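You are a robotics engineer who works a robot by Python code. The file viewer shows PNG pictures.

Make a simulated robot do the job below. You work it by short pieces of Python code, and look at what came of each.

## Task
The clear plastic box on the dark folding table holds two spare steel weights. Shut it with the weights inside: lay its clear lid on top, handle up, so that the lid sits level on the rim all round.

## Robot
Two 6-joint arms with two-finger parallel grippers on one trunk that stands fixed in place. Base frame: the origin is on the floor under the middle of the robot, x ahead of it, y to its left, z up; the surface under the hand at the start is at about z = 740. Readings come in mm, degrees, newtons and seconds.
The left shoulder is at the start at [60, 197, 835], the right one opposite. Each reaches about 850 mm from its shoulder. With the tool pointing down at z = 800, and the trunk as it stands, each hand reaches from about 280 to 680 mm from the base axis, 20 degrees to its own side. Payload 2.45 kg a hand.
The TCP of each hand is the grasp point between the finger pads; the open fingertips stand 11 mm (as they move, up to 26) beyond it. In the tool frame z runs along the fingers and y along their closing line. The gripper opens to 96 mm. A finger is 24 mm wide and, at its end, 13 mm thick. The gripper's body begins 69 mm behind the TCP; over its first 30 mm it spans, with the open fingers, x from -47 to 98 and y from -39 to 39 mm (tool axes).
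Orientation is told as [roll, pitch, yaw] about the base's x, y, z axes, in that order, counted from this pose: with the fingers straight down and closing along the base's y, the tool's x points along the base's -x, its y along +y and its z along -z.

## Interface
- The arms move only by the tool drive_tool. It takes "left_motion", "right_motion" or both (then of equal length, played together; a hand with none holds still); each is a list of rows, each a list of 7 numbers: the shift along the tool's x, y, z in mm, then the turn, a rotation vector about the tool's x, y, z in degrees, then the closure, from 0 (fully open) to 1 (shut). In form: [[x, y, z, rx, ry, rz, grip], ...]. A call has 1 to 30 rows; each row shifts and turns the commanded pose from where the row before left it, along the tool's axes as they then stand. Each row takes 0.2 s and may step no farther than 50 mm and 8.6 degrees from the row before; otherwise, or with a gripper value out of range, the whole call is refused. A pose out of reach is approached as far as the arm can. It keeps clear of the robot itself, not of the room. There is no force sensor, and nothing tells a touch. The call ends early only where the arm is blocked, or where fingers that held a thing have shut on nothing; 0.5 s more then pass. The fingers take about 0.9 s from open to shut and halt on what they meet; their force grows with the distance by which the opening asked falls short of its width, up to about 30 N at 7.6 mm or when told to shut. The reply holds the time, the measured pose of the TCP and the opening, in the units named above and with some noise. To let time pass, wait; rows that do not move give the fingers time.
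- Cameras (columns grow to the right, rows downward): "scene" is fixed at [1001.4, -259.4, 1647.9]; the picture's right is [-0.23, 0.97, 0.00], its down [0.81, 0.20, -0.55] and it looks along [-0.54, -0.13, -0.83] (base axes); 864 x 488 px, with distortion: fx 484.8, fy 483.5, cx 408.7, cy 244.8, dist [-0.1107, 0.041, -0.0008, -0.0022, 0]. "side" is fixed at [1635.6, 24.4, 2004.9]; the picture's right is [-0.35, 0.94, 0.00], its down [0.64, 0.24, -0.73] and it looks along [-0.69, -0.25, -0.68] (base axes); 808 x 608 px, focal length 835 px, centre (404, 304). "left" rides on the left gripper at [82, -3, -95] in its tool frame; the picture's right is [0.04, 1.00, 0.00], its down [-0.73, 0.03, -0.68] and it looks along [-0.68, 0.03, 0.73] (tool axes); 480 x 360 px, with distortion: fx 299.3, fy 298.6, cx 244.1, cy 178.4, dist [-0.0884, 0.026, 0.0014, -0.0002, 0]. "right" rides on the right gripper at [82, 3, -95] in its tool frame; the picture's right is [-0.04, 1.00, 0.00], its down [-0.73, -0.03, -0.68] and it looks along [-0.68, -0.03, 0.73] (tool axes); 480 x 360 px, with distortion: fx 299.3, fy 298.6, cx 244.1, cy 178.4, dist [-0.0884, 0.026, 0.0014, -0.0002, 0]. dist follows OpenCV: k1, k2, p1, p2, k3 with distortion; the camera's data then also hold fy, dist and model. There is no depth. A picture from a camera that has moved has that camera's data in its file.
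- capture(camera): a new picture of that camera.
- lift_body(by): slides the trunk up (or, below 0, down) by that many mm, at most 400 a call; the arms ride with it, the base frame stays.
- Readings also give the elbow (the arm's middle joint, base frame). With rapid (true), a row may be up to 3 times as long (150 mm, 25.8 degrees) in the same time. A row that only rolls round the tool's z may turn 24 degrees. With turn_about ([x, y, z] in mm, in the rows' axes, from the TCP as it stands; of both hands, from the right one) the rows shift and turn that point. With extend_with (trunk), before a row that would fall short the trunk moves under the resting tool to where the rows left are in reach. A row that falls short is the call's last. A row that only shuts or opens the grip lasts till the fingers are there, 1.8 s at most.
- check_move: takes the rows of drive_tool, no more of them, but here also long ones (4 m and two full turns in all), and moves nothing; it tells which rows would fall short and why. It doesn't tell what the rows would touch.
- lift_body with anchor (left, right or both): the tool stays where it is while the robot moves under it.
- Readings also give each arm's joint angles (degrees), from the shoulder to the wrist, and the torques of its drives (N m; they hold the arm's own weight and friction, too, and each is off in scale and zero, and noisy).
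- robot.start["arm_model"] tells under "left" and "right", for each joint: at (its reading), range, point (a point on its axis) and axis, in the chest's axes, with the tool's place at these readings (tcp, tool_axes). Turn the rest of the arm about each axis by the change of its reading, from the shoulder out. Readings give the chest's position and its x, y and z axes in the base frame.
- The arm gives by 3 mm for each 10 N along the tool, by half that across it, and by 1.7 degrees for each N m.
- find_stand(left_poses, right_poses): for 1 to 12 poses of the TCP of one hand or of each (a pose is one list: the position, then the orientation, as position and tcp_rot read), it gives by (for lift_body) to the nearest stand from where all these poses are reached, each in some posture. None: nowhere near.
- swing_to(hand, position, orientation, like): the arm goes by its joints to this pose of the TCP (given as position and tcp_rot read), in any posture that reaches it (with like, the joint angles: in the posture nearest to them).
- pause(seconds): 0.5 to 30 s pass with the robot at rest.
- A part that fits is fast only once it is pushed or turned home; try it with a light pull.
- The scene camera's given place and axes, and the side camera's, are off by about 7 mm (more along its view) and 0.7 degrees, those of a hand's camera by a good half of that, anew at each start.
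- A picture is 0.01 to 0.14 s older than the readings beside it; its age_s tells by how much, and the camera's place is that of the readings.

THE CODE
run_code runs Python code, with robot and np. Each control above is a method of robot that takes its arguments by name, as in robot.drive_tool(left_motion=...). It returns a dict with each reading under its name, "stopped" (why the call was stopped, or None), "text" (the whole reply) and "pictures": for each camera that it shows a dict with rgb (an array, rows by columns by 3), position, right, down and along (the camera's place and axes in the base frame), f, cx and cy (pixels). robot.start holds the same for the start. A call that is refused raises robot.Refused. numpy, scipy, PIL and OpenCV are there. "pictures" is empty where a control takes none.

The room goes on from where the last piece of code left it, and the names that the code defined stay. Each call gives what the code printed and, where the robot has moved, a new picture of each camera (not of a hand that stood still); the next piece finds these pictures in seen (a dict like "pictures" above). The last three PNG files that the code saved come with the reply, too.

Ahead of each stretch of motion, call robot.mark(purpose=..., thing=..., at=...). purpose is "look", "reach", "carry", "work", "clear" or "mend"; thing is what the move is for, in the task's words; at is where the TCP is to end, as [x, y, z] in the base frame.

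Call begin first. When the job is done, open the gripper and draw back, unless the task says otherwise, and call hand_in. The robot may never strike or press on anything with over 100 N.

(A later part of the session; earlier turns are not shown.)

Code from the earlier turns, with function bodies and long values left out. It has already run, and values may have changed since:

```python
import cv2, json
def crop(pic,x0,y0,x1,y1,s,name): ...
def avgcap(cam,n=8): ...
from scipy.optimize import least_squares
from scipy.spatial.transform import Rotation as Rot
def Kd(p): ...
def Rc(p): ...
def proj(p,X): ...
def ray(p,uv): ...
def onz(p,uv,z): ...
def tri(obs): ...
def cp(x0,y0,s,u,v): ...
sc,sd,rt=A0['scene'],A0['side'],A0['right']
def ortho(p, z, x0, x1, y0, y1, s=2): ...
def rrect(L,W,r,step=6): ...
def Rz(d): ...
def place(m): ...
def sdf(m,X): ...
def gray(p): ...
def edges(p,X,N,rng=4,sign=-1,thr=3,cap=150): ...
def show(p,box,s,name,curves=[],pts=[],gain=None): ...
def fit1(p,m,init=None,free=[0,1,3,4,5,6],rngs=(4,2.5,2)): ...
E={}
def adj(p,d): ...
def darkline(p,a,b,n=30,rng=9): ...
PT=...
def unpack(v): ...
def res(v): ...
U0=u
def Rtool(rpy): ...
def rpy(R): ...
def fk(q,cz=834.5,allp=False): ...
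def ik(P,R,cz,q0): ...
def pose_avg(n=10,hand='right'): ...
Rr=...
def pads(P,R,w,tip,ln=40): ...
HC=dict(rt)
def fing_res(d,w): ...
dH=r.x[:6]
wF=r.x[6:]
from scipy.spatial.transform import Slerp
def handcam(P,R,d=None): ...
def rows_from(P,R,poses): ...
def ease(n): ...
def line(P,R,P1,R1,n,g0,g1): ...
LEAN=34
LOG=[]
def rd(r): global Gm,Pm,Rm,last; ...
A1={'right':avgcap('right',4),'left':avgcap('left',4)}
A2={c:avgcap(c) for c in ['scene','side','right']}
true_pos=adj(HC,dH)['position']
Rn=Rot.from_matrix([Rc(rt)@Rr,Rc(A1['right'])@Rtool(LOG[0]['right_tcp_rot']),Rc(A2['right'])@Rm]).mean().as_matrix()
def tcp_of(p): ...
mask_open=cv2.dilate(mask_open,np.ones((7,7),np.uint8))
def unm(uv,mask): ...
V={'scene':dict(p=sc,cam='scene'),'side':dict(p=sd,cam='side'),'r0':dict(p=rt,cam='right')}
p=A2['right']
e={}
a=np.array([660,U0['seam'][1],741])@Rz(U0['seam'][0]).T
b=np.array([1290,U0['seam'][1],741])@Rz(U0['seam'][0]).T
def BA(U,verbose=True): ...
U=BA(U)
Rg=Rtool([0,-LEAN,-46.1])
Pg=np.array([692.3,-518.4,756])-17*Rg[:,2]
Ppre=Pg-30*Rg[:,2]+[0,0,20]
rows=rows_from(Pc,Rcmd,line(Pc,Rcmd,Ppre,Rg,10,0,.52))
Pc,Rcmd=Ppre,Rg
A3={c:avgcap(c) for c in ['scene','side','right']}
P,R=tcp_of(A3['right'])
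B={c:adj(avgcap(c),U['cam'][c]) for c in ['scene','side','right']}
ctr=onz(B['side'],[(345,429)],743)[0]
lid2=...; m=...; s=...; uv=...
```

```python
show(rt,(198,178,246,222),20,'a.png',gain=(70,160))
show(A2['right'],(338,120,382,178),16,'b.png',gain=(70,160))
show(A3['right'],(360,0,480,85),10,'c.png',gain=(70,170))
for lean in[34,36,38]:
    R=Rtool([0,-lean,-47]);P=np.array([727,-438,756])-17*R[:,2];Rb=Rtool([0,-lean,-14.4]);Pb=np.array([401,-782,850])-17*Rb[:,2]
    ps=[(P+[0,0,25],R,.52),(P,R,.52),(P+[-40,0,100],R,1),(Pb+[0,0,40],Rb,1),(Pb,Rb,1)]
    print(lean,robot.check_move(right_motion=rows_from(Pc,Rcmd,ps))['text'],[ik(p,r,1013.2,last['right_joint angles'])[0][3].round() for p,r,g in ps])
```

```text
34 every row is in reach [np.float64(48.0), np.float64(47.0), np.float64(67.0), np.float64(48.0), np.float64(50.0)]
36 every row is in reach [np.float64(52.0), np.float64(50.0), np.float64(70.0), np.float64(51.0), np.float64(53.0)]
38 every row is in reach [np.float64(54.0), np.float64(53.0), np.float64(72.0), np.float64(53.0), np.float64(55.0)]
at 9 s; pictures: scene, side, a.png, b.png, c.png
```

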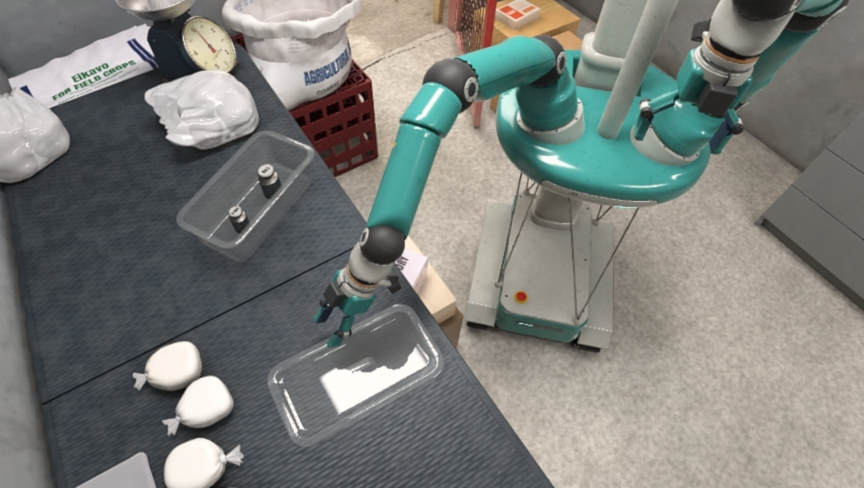

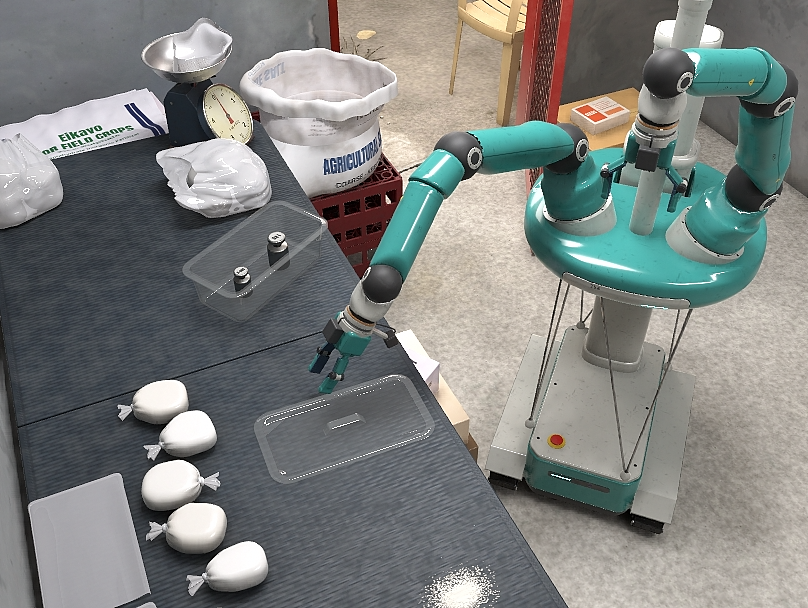

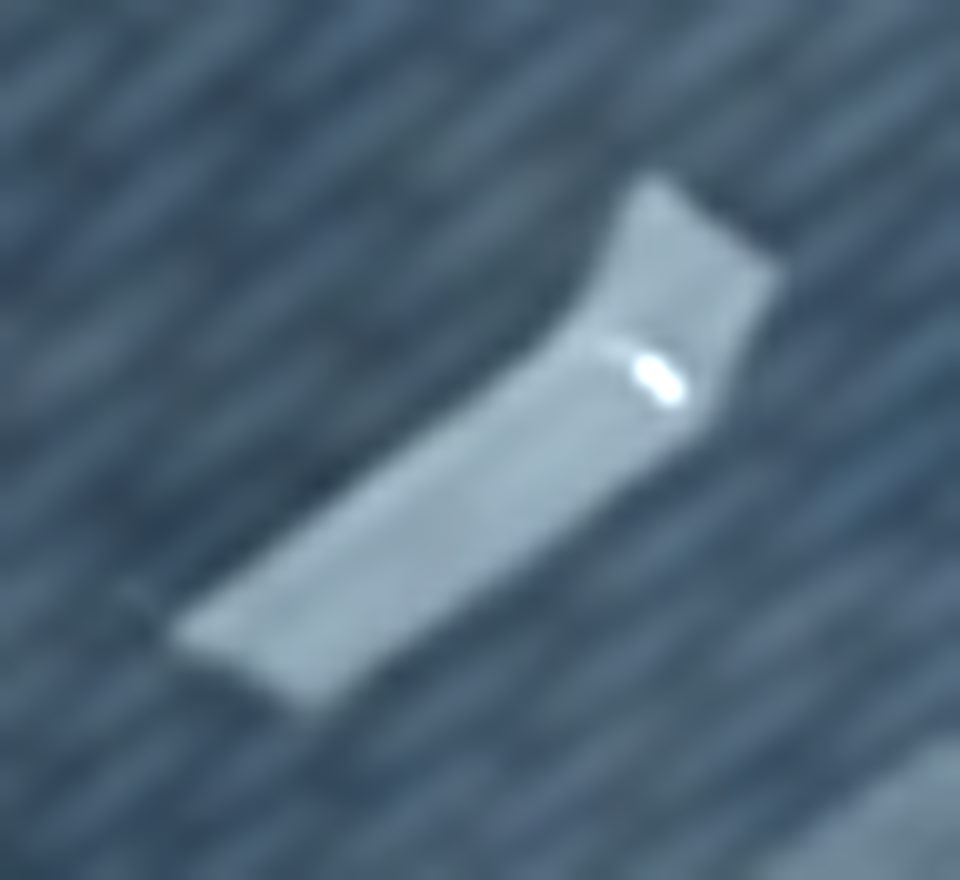

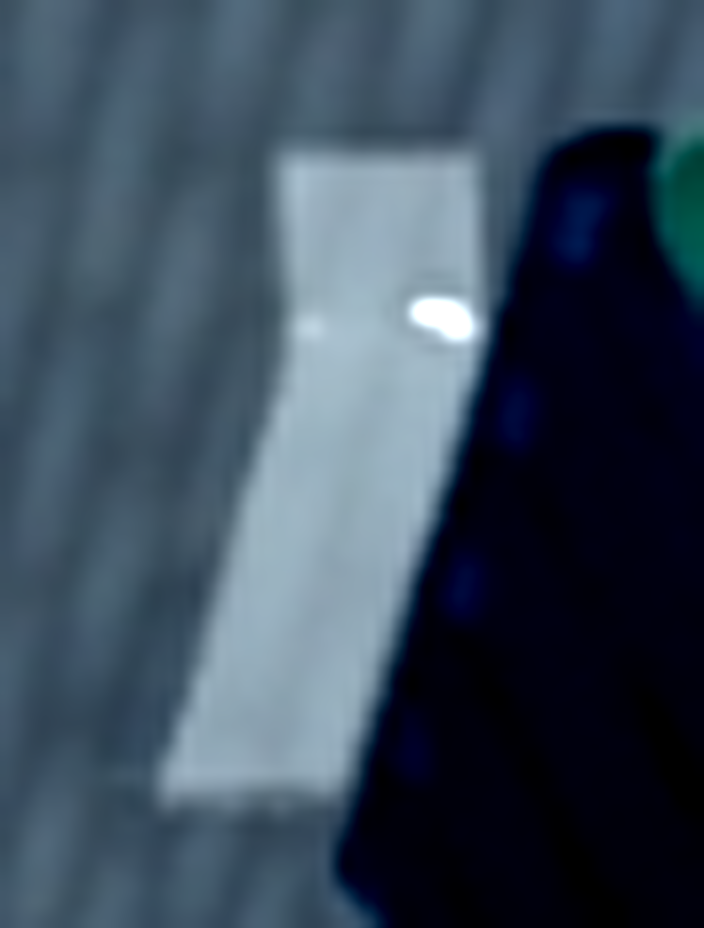

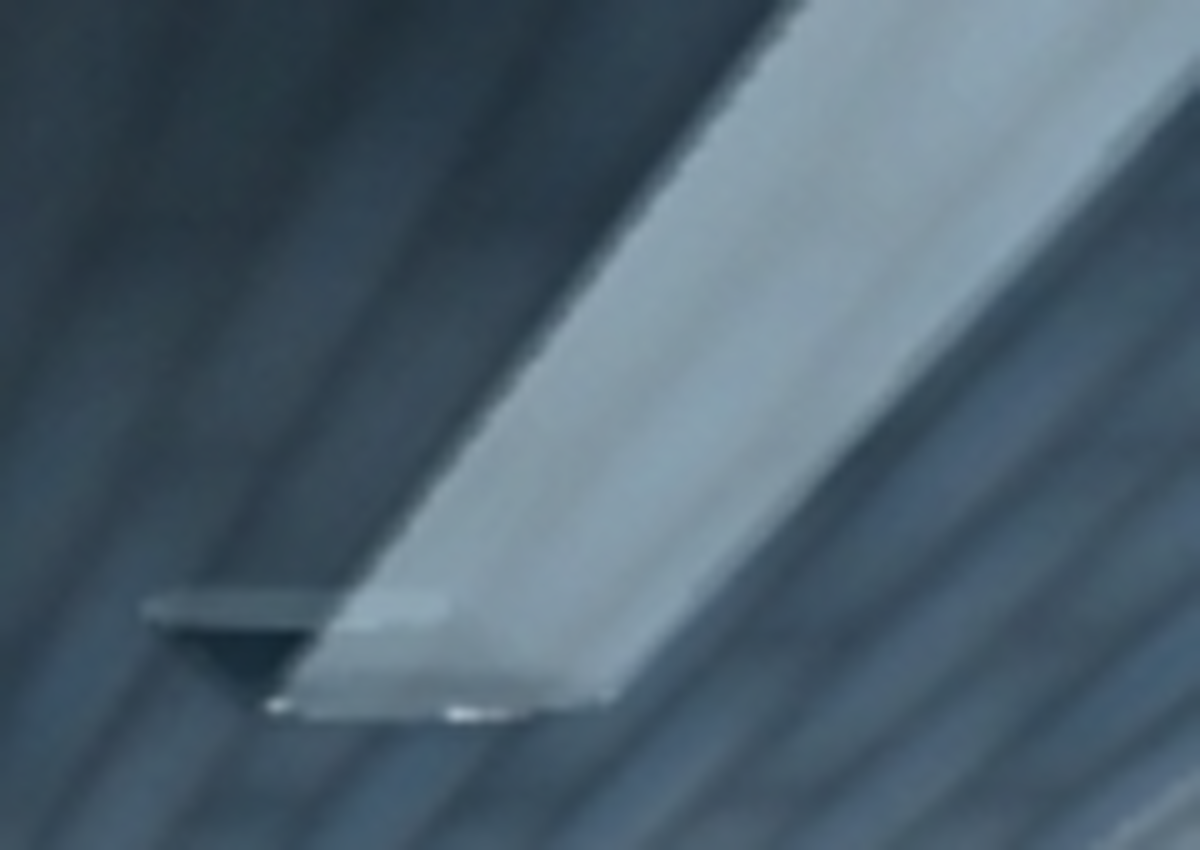

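```python
for c in['scene','side']:
    m,uv,s=fit1(B[c],lid2,free=[0,1,3],rngs=(3,2,1.5));V[c]['e']['lid2']=uv
# drop seam outliers in side
p=U['C']['side'];uv=V['side']['e']['seam'];X=onz(p,uv,U['seam'][2]);V['side']['e']['seam']=uv[np.abs((X@Rz(U['seam'][0]))[:,1]-U['seam'][1])<2]
mask_half=np.zeros((360,480),np.uint8)
cv2.fillPoly(mask_half,[np.array([(162,112),(198,110),(205,160),(180,340),(328,340),(297,155),(301,107),(338,108),(392,190),(392,360),(110,360),(110,190)])],1)
mask_half=cv2.dilate(mask_half,np.ones((5,5),np.uint8))
uv,_=edges(B['right'],*place(lid2),rng=5,cap=135);e3={'lid2':unm(uv,mask_half)}
a=np.array([900,U['seam'][1],738])@Rz(U['seam'][0]).T;b=np.array([1290,U['seam'][1],738])@Rz(U['seam'][0]).T
uv=darkline(B['right'],a,b,n=50,rng=5);e3['seam']=uv[uv[:,0]<125]
V['r3']=dict(p=A3['right'],cam='right',e=e3,pt={},sig=1.5)
for k in V: V[k]['pt'].pop('h',None)
V['r0']['h']=[('lid',k,cp(198,178,20,*q)) for k,q in[((0,-1,-1),(645,168)),((0,-1,1),(788,265)),((1,-1,-1),(585,315)),((1,-1,1),(708,412)),((1,1,-1),(160,640)),((1,1,1),(312,716))]]
V['r2']['h']=[('lid',k,cp(338,120,16,*q)) for k,q in[((0,-1,-1),(274,150)),((0,-1,1),(482,148)),((1,-1,-1),(291,340)),((1,1,-1),(154,802))]]
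V['r3']['h']=[('lid2',k,cp(360,0,10,*q)) for k,q in[((1,1,-1),(268,716)),((1,1,1),(612,712)),((0,1,-1),(140,625)),((0,1,1),(455,622))]]
V['side']['h']=[('lid2',k,cp(240,355,6,*q)) for k,q in[((1,1,-1),(520,410)),((1,-1,-1),(699,346)),((1,-1,1),(720,390)),((1,1,1),(543,448)),((0,1,-1),(499,447)),((0,1,1),(515,487)),((0,-1,1),(757,408))]]
def hpt(m,h,k):
    a,b,zt,c,zf=h
    return Rz(m[3])@np.array([k[1]*(a if k[0] else c),k[2]*b,zt if k[0] else zf])+m[:3]
def BA(U,verbose=True):
    names=sorted({n for v in V.values() for n in v['pt']})
    hv=[k for k in V if V[k]['cam']=='right']
    D={'scene':U['cam']['scene'],'side':U['cam']['side'],'right':U['cam']['right'],'w':U['w'],'lid':U['lid'],'l2':U['lid2'][[0,1,3]],'h':U['h'],'box':U['box'],'seam':U['seam']}
    for n in names:
        D['pt_'+n]=U['pts'][n] if n in U['pts'] else tri([(adj(v['p'],U['cam'][v['cam']]),v['pt'][n]) for v in V.values() if n in v['pt']])[0]
    for k in hv:D['v_'+k]=np.zeros(6)
    ks=list(D);ix=np.cumsum([0]+[len(D[k]) for k in ks])
    def un(v):
        d={k:v[ix[i]:ix[i+1]] for i,k in enumerate(ks)};d['lid2']=d['lid'].copy();d['lid2'][[0,1,3]]=d['l2'];return d
    def cams(d): return {k:(adj(adj(v['p'],d['right']),d['v_'+k]) if k in hv else adj(v['p'],d[v['cam']])) for k,v in V.items()}
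    def f(x,rep=False):
        d=un(x);o={};C=cams(d)
        for c in['scene','side','right']:o['prior'+c]=d[c]/(np.array([5,5,9,.5,.5,.5])*(.65 if c=='right' else 1))
        for k in hv:o['prior'+k]=d['v_'+k]/[.8,.8,.8,.12,.12,.12]
        o['fing']=fing_res(d['right'],d['w'])
        for k,v in V.items():
            p=C[k]
            for n,uv in v['e'].items():
                z=d[n][2]
                F=(lambda X:(X@Rz(d[n][0]))[:,1]-d[n][1]) if n=='seam' else (lambda X:sdf(d[n],X))
                s0=F(onz(p,uv,z));gx=(F(onz(p,uv+[.1,0],z))-s0)*10;gy=(F(onz(p,uv+[0,.1],z))-s0)*10
                g=np.hypot(gx,gy);o[k,n]=s0/g/(.8*v.get('sig',1))
            for n,uv in v['pt'].items():o[k,n]=(proj(p,d['pt_'+n])[0]-uv)/.6
            if 'h' in v:o[k,'h']=np.concatenate([(proj(p,hpt(d[n],d['h'],kk))[0]-uv)/(.7*v.get('sig',1)) for n,kk,uv in v['h']])
            for i,(X,uv) in enumerate(v.get('abs',[])):o[k,'abs',i]=(proj(p,X)[0]-uv)/1.
        o['pr']=np.r_[(d['seam'][2]-740)/6,(d['lid'][4:6]-d['box'][4:6])/4]
        if rep: print({k:round(float(np.sqrt(np.mean(np.square(v)))),2) for k,v in o.items()})
        return np.concatenate(list(o.values()))
    r=least_squares(f,np.concatenate([D[k] for k in ks]),loss='soft_l1',x_scale='jac');d=un(r.x);sg=un(np.sqrt(np.diag(np.linalg.pinv(r.jac.T@r.jac))))
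    if verbose:
        f(r.x,True)
        for k in ks:
            if k!='w':print(k,d[k],'+-',sg[k])
    return dict(cam={c:d[c] for c in['scene','side','right']},w=d['w'],lid=d['lid'],lid2=d['lid2'],h=d['h'],box=d['box'],seam=d['seam'],pts={n:d['pt_'+n] for n in names},C=cams(d))
U['lid2']=lid2;U['h']=np.array([28,10,13,40,-3.])
U=BA(U)
show(U['C']['r3'],(0,0,480,240),3,'a.png',[place(U['lid2'])[0],[hpt(U['lid2'],U['h'],k) for k in[(0,-1,-1),(1,-1,-1),(1,1,-1),(0,1,-1),(0,1,1),(1,1,1),(1,-1,1),(0,-1,1)]]],list(e3.values()),gain=(20,200))
P,R=tcp_of(A3['right'])
show(adj(A3['side'],U['cam']['side']),(295,310,405,410),9,'b.png',pads(P,R,Gm,25,43))
show(adj(A3['scene'],U['cam']['scene']),(300,260,410,360),9,'c.png',pads(P,R,Gm,25,43))
```

```text
{'priorscene': 0.75, 'priorside': 0.64, 'priorright': 1.01, 'priorr0': 0.52, 'priorr2': 0.55, 'priorr3': 0.65, 'fing': 1.14, ('scene', 'lid'): 0.43, ('scene', 'box'): 0.21, ('scene', 'seam'): 0.34, ('scene', 'lid2'): 0.51, ('scene', 'w1'): 0.38, ('scene', 'w2'): 0.03, ('side', 'lid'): 0.42, ('side', 'box'): 0.19, ('side', 'seam'): 0.16, ('side', 'lid2'): 0.4, ('side', 'w1'): 0.33, ('side', 'w2'): 0.03, ('side', 'h'): 0.99, ('r0', 'lid'): 0.17, ('r0', 'box'): 0.17, ('r0', 'seam'): 0.1, ('r0', 'h'): 0.7, ('r2', 'lid'): 0.17, ('r2', 'box'): 0.5, ('r2', 'seam'): 0.22, ('r2', 'w1'): 0.35, ('r2', 'h'): 0.29, ('r3', 'lid2'): 0.51, ('r3', 'seam'): 0.06, ('r3', 'h'): 0.75, 'pr': 0.18}
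scene [ 1.6  -3.62 -9.68 -0.14 -0.4   0.47] +- [3.45 2.86 3.12 0.16 0.19 0.14]
side [-6.94  1.74  2.82 -0.22  0.11 -0.1 ] +- [4.84 3.35 5.18 0.11 0.16 0.12]
right [-2.   -2.09  9.13 -0.29  0.1  -0.45] +- [0.39 0.61 1.83 0.11 0.15 0.07]
lid [ 694.38 -518.1   742.97  -45.98  325.45  176.25   36.64] +- [1.27 1.25 1.39 0.16 1.03 0.6  0.56]
l2 [ 728.79 -438.18  -46.84] +- [1.33 1.27 0.17]
h [30.02  9.27 12.97 41.14 -0.15] +- [0.5  0.28 0.53 0.52 0.55]
box [ 401.68 -782.45  837.17  -14.39  325.58  176.57   36.64] +- [1.5  1.41 1.34 0.17 1.24 0.76 0.95]
seam [-44.91 -55.03 738.19] +- [0.16 2.14 1.41]
pt_w1 [ 344.18 -765.57  823.84] +- [1.65 2.03 1.98]
pt_w2 [ 459.89 -796.97  805.74] +- [5.8  4.86 7.11]
v_r0 [-0.7   0.41 -0.31 -0.06 -0.05  0.02] +- [1.01 0.75 0.74 0.1  0.1  0.09]
v_r2 [ 0.93 -0.32  0.15 -0.04  0.03 -0.03] +- [0.91 0.68 0.63 0.1  0.1  0.08]
v_r3 [-0.27 -0.24 -0.38 -0.02  0.05  0.17] +- [0.75 0.76 0.83 0.11 0.12 0.13]
at 9 s; pictures: a.png, b.png, c.png
```

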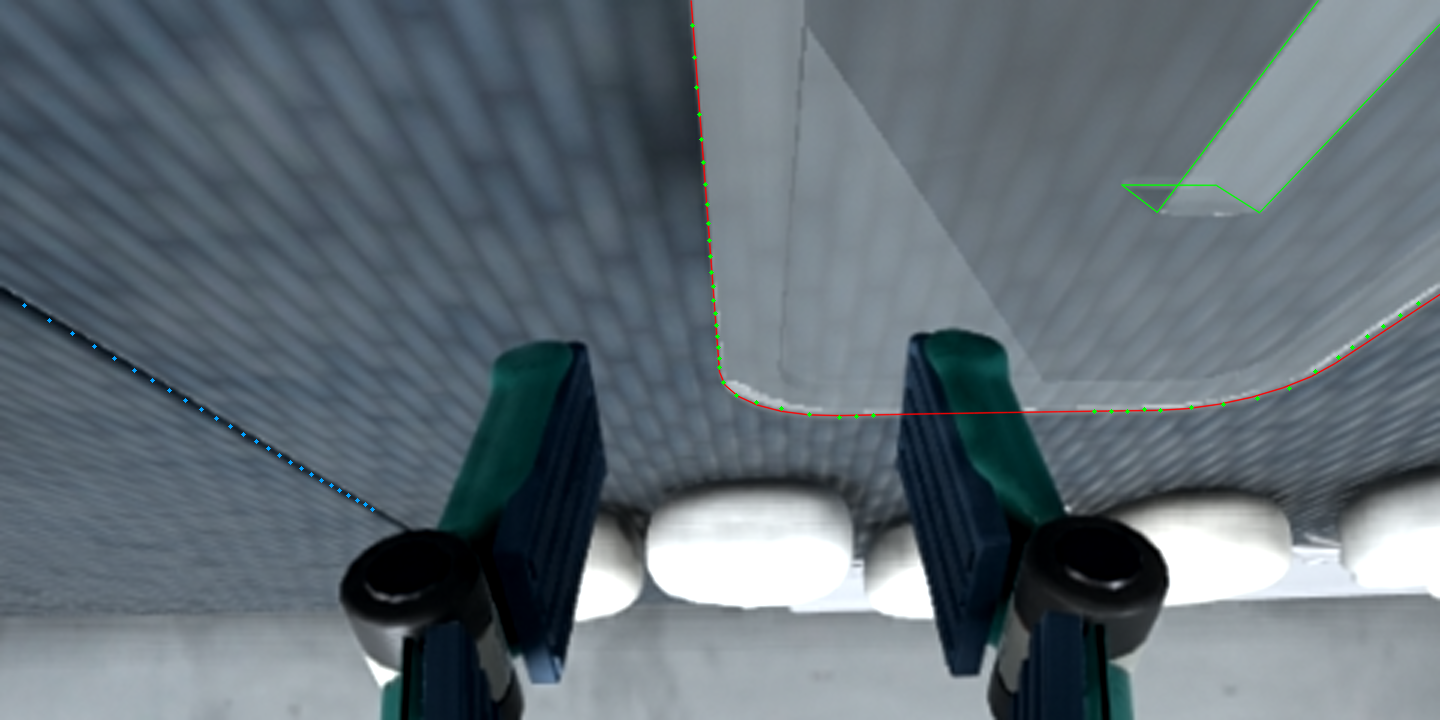

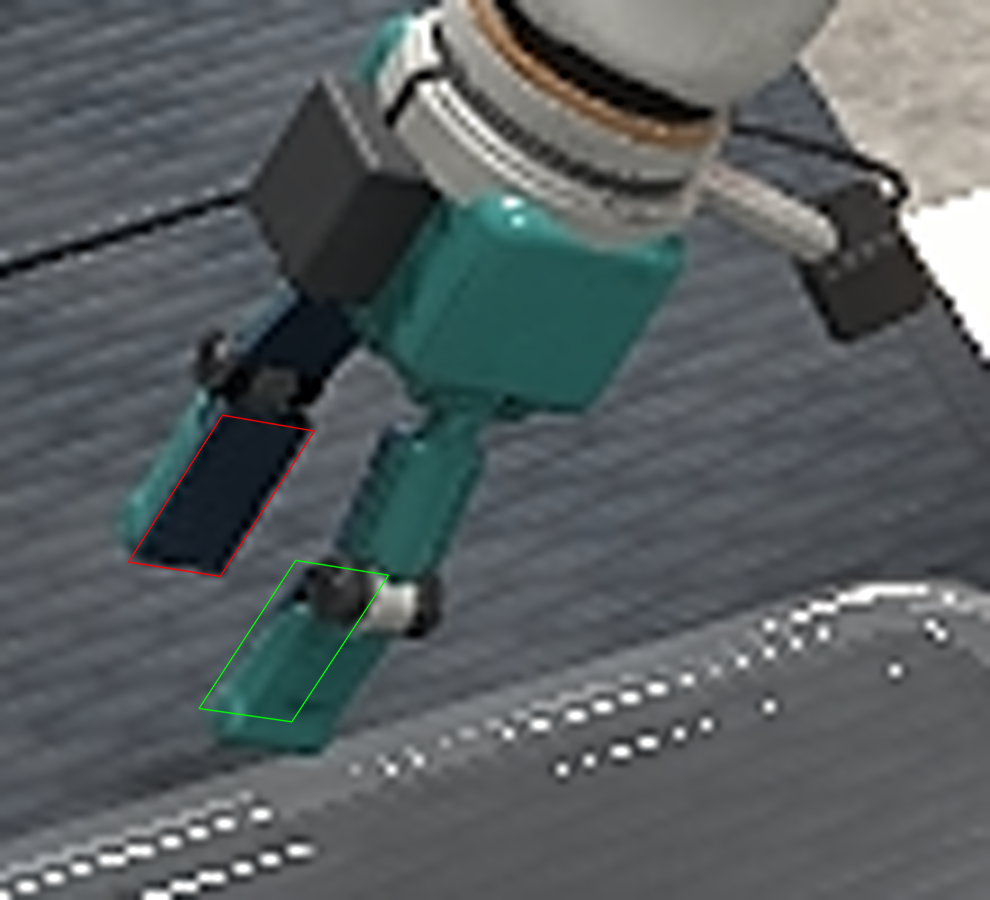

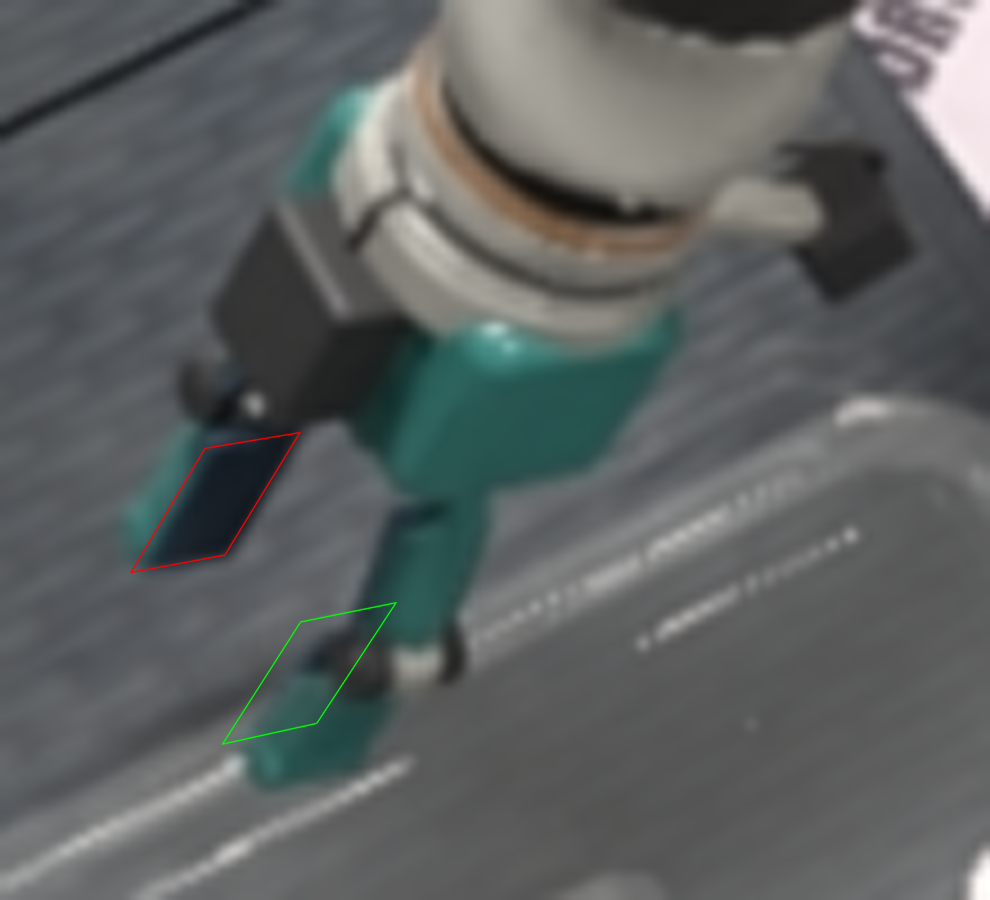

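```python
def bez(pts,R0_,R1_,n,g0,g1,rs=None):
    sl=Slerp([0,1],Rot.from_matrix([R0_,R1_]));out=[]
    for s in ease(n):
        q=np.array(pts,float)
        while len(q)>1:q=q[:-1]*(1-s)+q[1:]*s
        out.append((q[0],sl(float(np.clip(rs(s) if rs else s,0,1))).as_matrix(),g0+(g1-g0)*s))
    return out
LEAN=35;yl=U['lid2'][3]
Rg=Rtool([-.1,-LEAN,yl]);Pg=np.r_[U['lid2'][:2],772.3]-8.8*Rz(yl)[:,0];print(Pg)
rows=rows_from(Pc,Rcmd,bez([Pc,np.r_[(Pg-5*Rz(yl)[:,0])[:2],815],Pg],Rcmd,Rg,8,.52,.52,rs=lambda s:s/.7))
chk=robot.check_move(right_motion=rows);print(chk['text'])
if 'every row' in chk['text']:
    robot.mark(purpose='reach',thing='clear lid',at=[float(x) for x in Pg])
    rd(robot.drive_tool(right_motion=rows));Pc,Rcmd=Pg,Rg
    A4={c:avgcap(c) for c in ['scene','side','right']}
    P,R=tcp_of(A4['right']);print(P,rpy(R))
    hl=lambda m:[hpt(m,U['h'],k) for k in[(0,-1,-1),(1,-1,-1),(1,1,-1),(0,1,-1),(0,1,1),(1,1,1),(1,-1,1),(0,-1,1)]]
    show(adj(A4['right'],U['cam']['right']),(0,0,480,260),3,'a.png',[place(U['lid2'])[0],hl(U['lid2'])]+pads(P,R,Gm,25,43),gain=(10,200))
    show(adj(A4['side'],U['cam']['side']),(240,335,450,495),6,'b.png',[place(U['lid2'])[0],hl(U['lid2'])]+pads(P,R,Gm,25,43))
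```

```text
[ 722.77 -431.76  772.3 ]
every row is in reach
stopped None t 10.6 [ 722.9 -431.7  773.1] [-0.1, -34.9, -46.6] 45.6 [14.8, 68.1, 0.0, 48.9, -60.8, 39.0, 68.6] [-6.59, -21.48, -0.29, -6.26, -0.55, -0.35, 0.01] [0.5, -0.1, 1013.2]
[ 721.62 -430.31  774.13] [ -0.09 -34.82 -46.55]
at 11 s; pictures: scene, right, side, a.png, b.png
```

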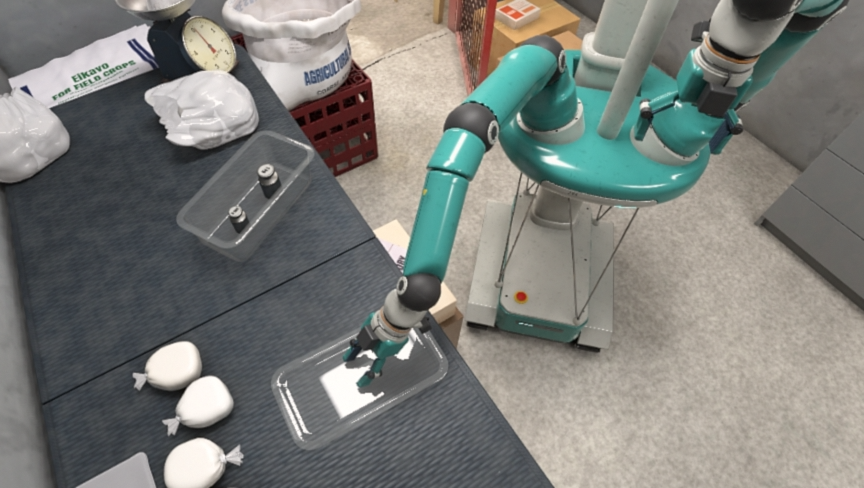

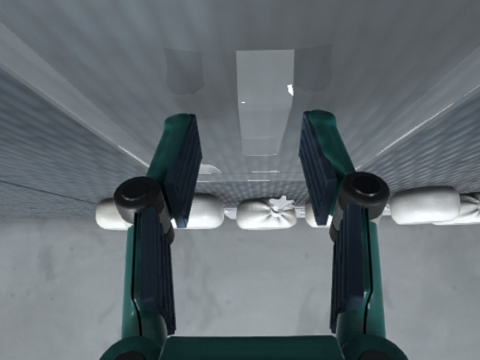

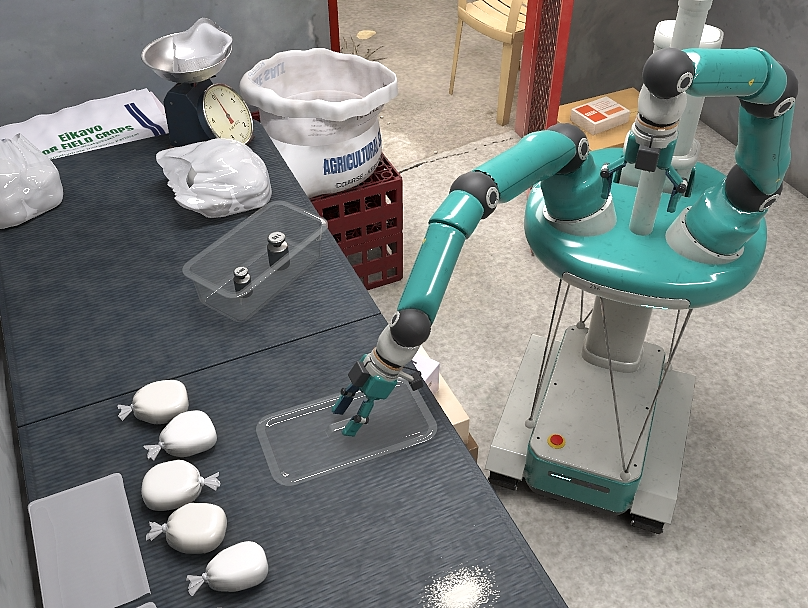

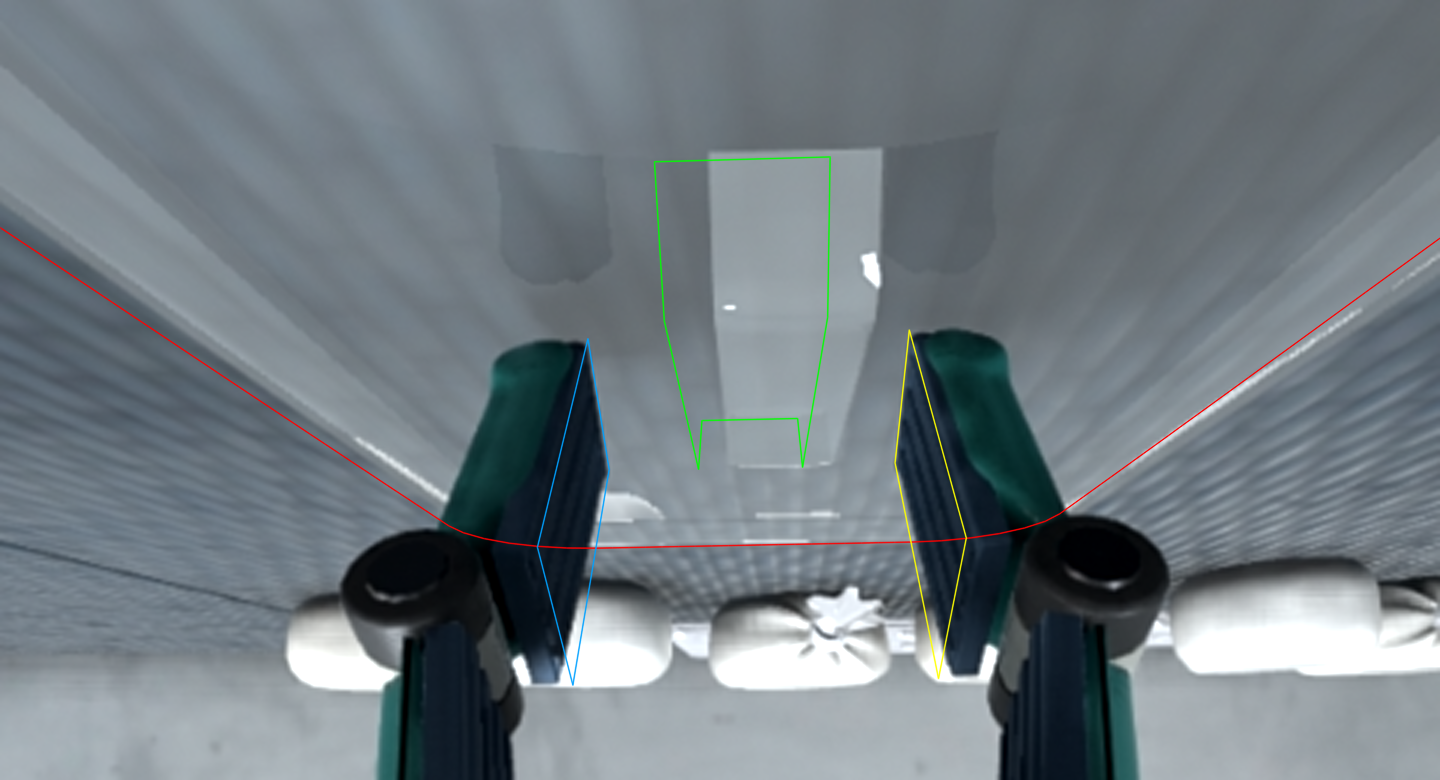

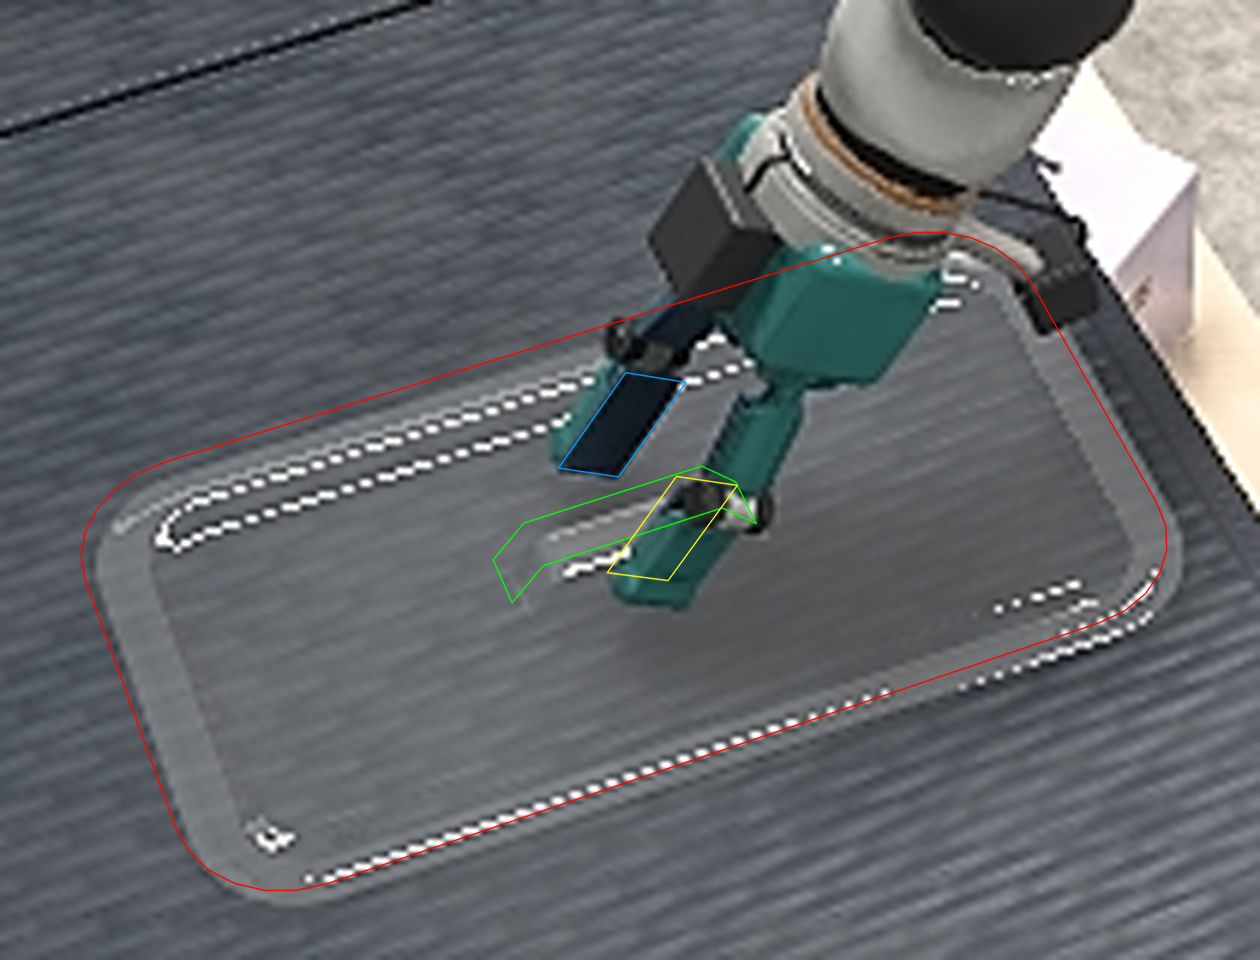

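```python
B={c:adj(avgcap(c),U['cam'][c]) for c in ['scene','side','right']}
for c in['scene','side']:
    for nm,p in[('before',adj(A4[c],U['cam'][c])),('now',B[c])]:
        m,uv,s=fit1(p,U['lid2']+[3,7,0,0,0,0,0],free=[0,1,3],rngs=(3,2,1.5));print(c,nm,m,len(uv),s)
lid3=m
P,R=tcp_of(B['right']);print(P,rpy(R))
obs=[((0,-1,-1),(708,152)),((0,-1,1),(882,148)),((1,1,-1),(728,465)),((1,1,1),(832,463)),((1,-1,-1),(714,316)),((1,-1,1),(877,311))]
def f(v):
    m=lid3.copy();m[:3]=v
    return np.concatenate([proj(B['right'],hpt(m,U['h'],k))[0]-cp(0,0,3,*q) for k,q in obs])
r=least_squares(f,lid3[:3]);print(r.x,r.fun,'rel',(r.x-P)@Rz(lid3[3]))
lid3h=lid3.copy();lid3h[:3]=r.x
pd=pads(P,R,Gm,24.7,43)
for zp in[741,742,743,744]:
    X=pd[0][1].copy();X[2]=2*zp-X[2];print(zp,pd[0][1],(proj(B['right'],[pd[0][1],X])+.5)*3-.5)
show(B['right'],(0,0,480,260),3,'a.png',[place(lid3h)[0],hl(lid3h)]+pd,gain=(10,200))
```

```text
scene before [ 732.43 -429.31  742.97  -47.04  325.45  176.25   36.64] 116 0.530132832598125
scene now [ 732.43 -429.3   742.97  -47.05  325.45  176.25   36.64] 116 0.5402666893426508
side before [ 731.61 -431.52  742.97  -47.08  325.45  176.25   36.64] 118 0.29392188688979554
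side now [ 731.6  -431.52  742.97  -47.08  325.45  176.25   36.64] 118 0.29842106195855744
[ 726.03 -437.93  770.71] [ -0.62 -35.1  -46.05]
[ 732.4  -434.01  742.58] [-0.31  0.34  0.59  0.44 -0.01  0.06  0.1   0.06 -0.39 -0.74  0.03 -0.17] rel [  1.47   7.33 -28.12]
741 [ 712.36 -456.99  743.8 ] [[584.07 344.4 ]
 [585.05 310.95]]
742 [ 712.36 -456.99  743.8 ] [[584.07 344.4 ]
 [584.7  322.82]]
743 [ 712.36 -456.99  743.8 ] [[584.07 344.4 ]
 [584.35 334.78]]
744 [ 712.36 -456.99  743.8 ] [[584.07 344.4 ]
 [584.   346.84]]
at 11 s; pictures: a.png
```

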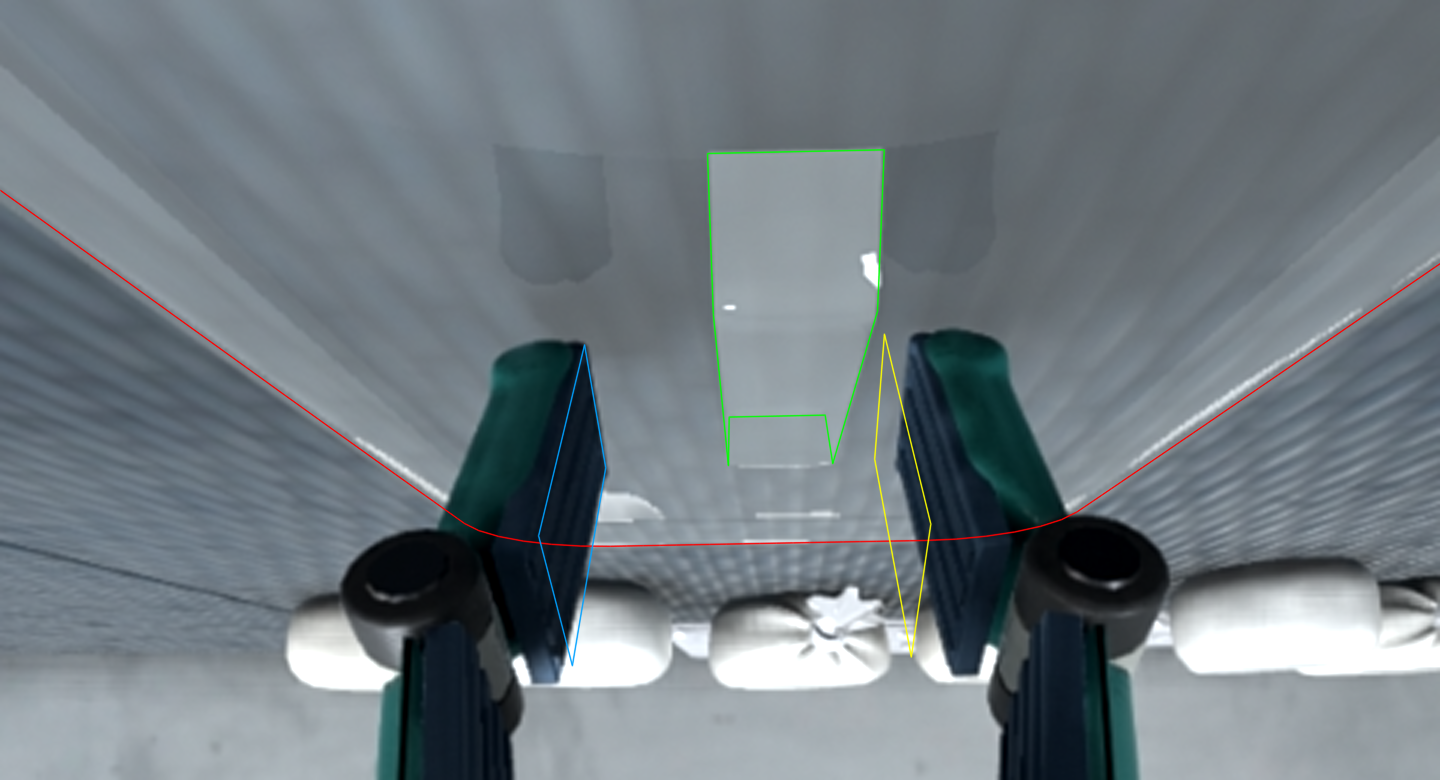

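```python
Pg=Pc+5.5*Rz(-47)[:,1]+[0,0,-2.7];Rg=Rz(-.35)@Rcmd
rows=rows_from(Pc,Rcmd,line(Pc,Rcmd,Pg,Rg,2,.52,.62)+[(Pg,Rg,1)])
robot.mark(purpose='reach',thing='clear lid',at=[float(x) for x in Pg])
rd(robot.drive_tool(right_motion=rows));Pc,Rcmd=Pg,Rg
A5={c:avgcap(c) for c in ['scene','side','right']};B={c:adj(A5[c],U['cam'][c]) for c in A5}
P,R=tcp_of(A5['right']);print(P,rpy(R),'cmd',Pc,rpy(Rcmd))
for c in['scene','side']:
    m,uv,s=fit1(B[c],lid3,free=[0,1,3],rngs=(3,2,1.5));print(c,m,len(uv),s)
    mb,uv,s=fit1(B[c],U['box'],free=[0,1,3],rngs=(2,1.5));print(' box',mb,len(uv),s)
lid5=m
show(B['right'],(0,0,480,260),3,'a.png',[place(m)[0],hl(m)]+pads(P,R,Gm,26,43),gain=(10,200))
```

```text
stopped None t 12.6 [ 726.8 -426.   774.9] [0.0, -35.5, -47.2] 18.0 [14.2, 69.5, 0.0, 46.6, -60.5, 40.1, 68.7] [-5.56, -17.94, -0.24, -4.71, -0.17, -0.06, 0.07] [0.1, 0.1, 1013.2]
[ 725.54 -425.05  774.94] [ -0.08 -35.3  -47.09] cmd [ 726.79 -428.01  769.6 ] [ -0.1  -35.   -47.19]
scene [ 733.18 -428.84  742.97  -47.12  325.45  176.25   36.64] 111 0.4961977425075518
 box [ 401.62 -782.37  837.17  -14.45  325.58  176.57   36.64] 138 0.39504292768157234
side [ 732.25 -431.16  742.97  -47.15  325.45  176.25   36.64] 119 0.2651554294243874
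 box [ 401.87 -782.43  837.17  -14.26  325.58  176.57   36.64] 129 0.3105570337677976
at 13 s; pictures: scene, right, side, a.png
```

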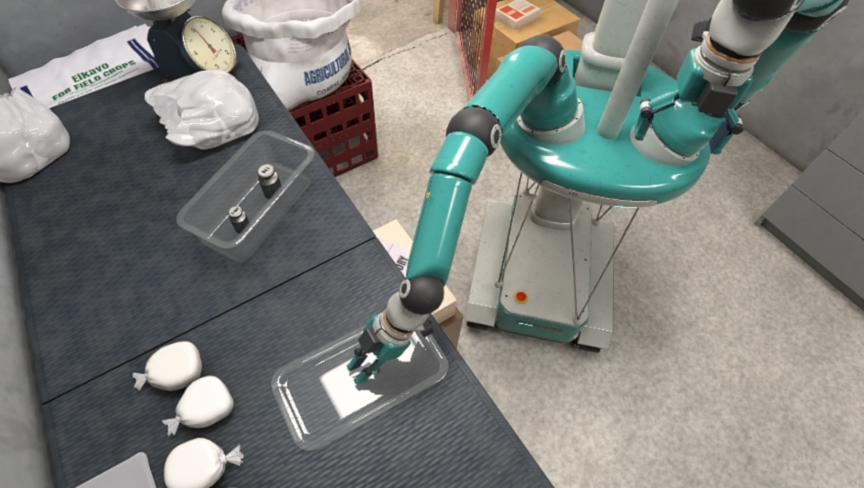

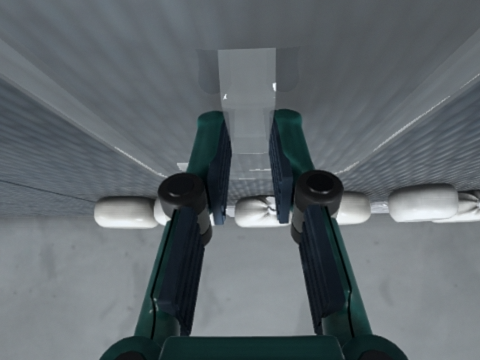

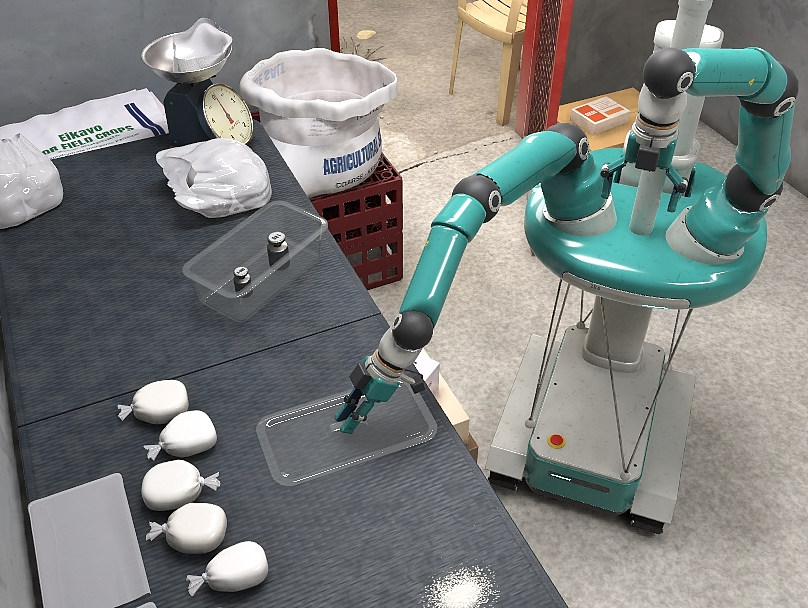

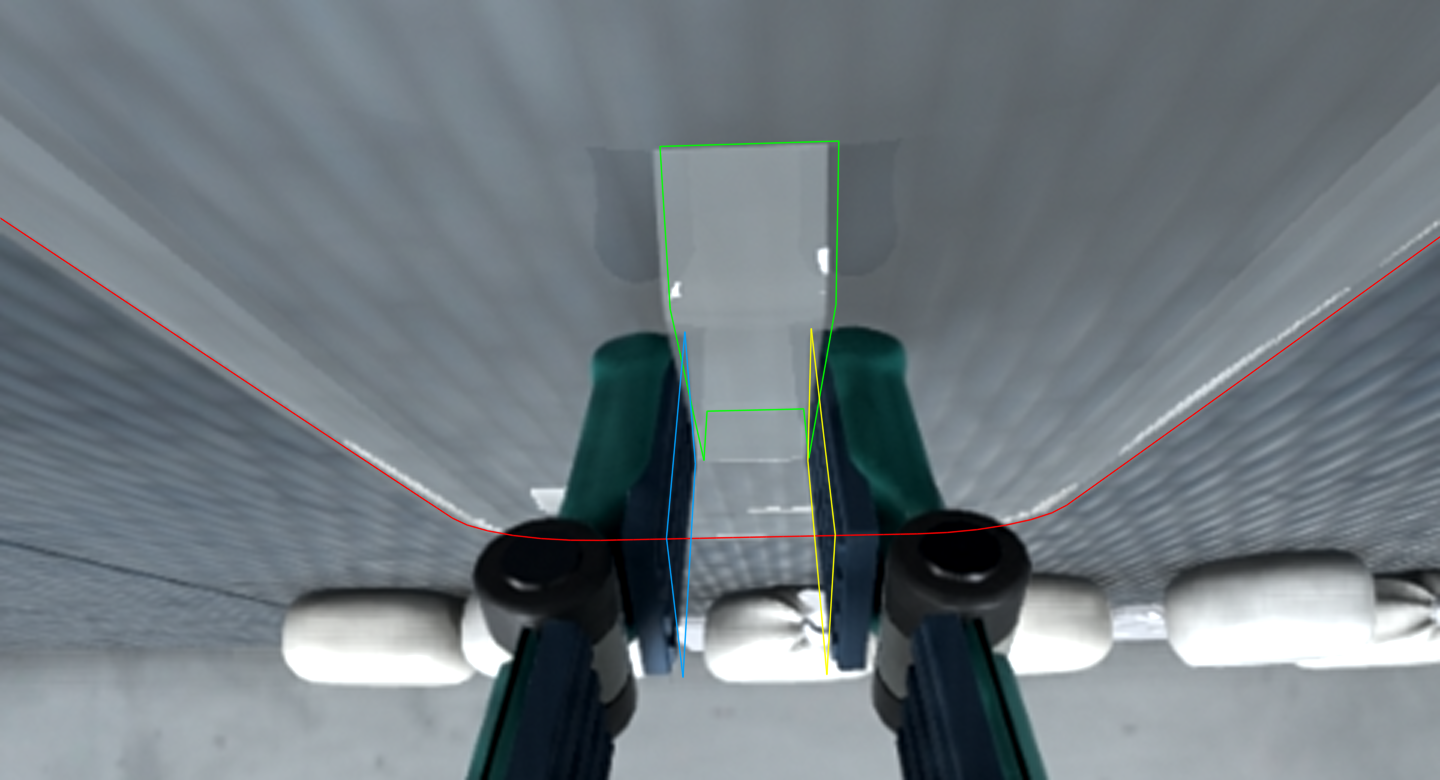

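```python
Pgr=(Pm+P)/2;Rgr=Rot.from_matrix([Rm,R]).mean().as_matrix()
lid_t=Rgr.T@(np.array([732.3,-431.6,742.97])-Pgr);lid_t[1]=0;lid_R=Rgr.T@Rz(-47.13);print(lid_t)
bx=U['box']
Rb=Rz(bx[3])@lid_R.T;Pb=np.r_[bx[:2],bx[2]+3]-Rb@lid_t;Ph=Pb+[0,0,20];print(Pb,rpy(Rb))
path=bez([Pc,Pc+[-10,5,185],[540,-700,945],Ph],Rcmd,Rb,22,1,1,rs=lambda s:(s-.12)/.8)
for p,r,g in path:
    c=p+r@lid_t;m=np.r_[c,np.degrees(np.arctan2((r@lid_R)[1,0],(r@lid_R)[0,0])),U['lid'][4:]]
    print(p,'gap to box in plan',sdf(bx,place(m)[0]).min().round(),'underside over rim',(c[2]-5-bx[2]).round())
rows=rows_from(Pc,Rcmd,path);chk=robot.check_move(right_motion=rows);print(chk['text'],np.linalg.norm(np.array(rows)[:,:3],axis=1))
if 'every row' in chk['text']:
    robot.mark(purpose='carry',thing='clear lid',at=[float(x) for x in Pb])
    rd(robot.drive_tool(right_motion=rows[:8]));Pc,Rcmd=path[7][:2]
    A6={c:avgcap(c) for c in ['scene','side','right']};B={c:adj(A6[c],U['cam'][c]) for c in A6}
    P,R=tcp_of(A6['right']);print(P,rpy(R),'cmd',Pc,rpy(Rcmd))
    L0=np.r_[0,0,0,0,U['lid'][4:]]
    def held(P,R): return [place(L0)[0]@(R@lid_R).T+P+R@lid_t,np.array(hl(L0))@(R@lid_R).T+P+R@lid_t]
    show(B['right'],(0,0,480,260),3,'a.png',held(P,R),gain=(10,200))
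    show(B['side'],(200,260,450,460),5,'b.png',held(P,R))
```

```text
[11.48  0.   31.04]
[ 393.33 -780.29  872.12] [ -0.04 -35.4  -14.4 ]
[ 725.69 -428.17  783.5 ] gap to box in plan 242.0 underside over rim -91.0
[ 723.49 -429.82  799.42] gap to box in plan 239.0 underside over rim -75.0
[ 719.77 -433.61  816.53] gap to box in plan 234.0 underside over rim -58.0
[ 714.19 -440.12  834.05] gap to box in plan 226.0 underside over rim -40.0
[ 706.45 -449.77  851.24] gap to box in plan 218.0 underside over rim -23.0
[ 696.36 -462.79  867.48] gap to box in plan 205.0 underside over rim -7.0
[ 683.82 -479.19  882.22] gap to box in plan 187.0 underside over rim 8.0
[ 668.86 -498.79  895.07] gap to box in plan 165.0 underside over rim 21.0
[ 651.62 -521.21  905.74] gap to box in plan 139.0 underside over rim 32.0
[ 632.33 -545.89  914.09] gap to box in plan 109.0 underside over rim 40.0
[ 611.31 -572.16  920.06] gap to box in plan 77.0 underside over rim 46.0
[ 588.98 -599.26  923.75] gap to box in plan 44.0 underside over rim 50.0
[ 565.78 -626.38  925.3 ] gap to box in plan 11.0 underside over rim 51.0
[ 542.2  -652.75  924.94] gap to box in plan -21.0 underside over rim 51.0
[ 518.74 -677.67  922.97] gap to box in plan -50.0 underside over rim 49.0
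[ 495.86 -700.52  919.72] gap to box in plan -76.0 underside over rim 46.0
[ 474.03 -720.86  915.52] gap to box in plan -86.0 underside over rim 41.0
[ 453.66 -738.39  910.74] gap to box in plan -63.0 underside over rim 37.0
[ 435.12 -752.98  905.7 ] gap to box in plan -44.0 underside over rim 32.0
[ 418.72 -764.7   900.73] gap to box in plan -30.0 underside over rim 27.0
[ 404.71 -773.71  896.11] gap to box in plan -13.0 underside over rim 22.0
[ 393.33 -780.29  892.12] gap to box in plan -0.0 underside over rim 18.0
every row is in reach [13.94 16.15 17.92 19.51 21.18 23.12 25.37 27.8  30.23 32.42 34.17 35.3
 35.72 35.38 34.28 32.5  30.13 27.29 24.13 20.76 17.28 13.74]
stopped None t 14.7 [ 668.9 -498.8  896.7] [0.0, -35.2, -38.4] 18.0 [20.2, 45.3, 0.0, 66.8, -49.6, 33.7, 47.0] [-6.35, -20.36, -0.33, -7.47, -0.4, -0.64, -0.02] [0.8, -0.2, 1013.2]
[ 667.65 -497.24  896.07] [  0.02 -35.03 -38.3 ] cmd [ 668.86 -498.79  895.07] [ -0.06 -35.1  -38.51]
at 15 s; pictures: scene, right, side, a.png, b.png
```

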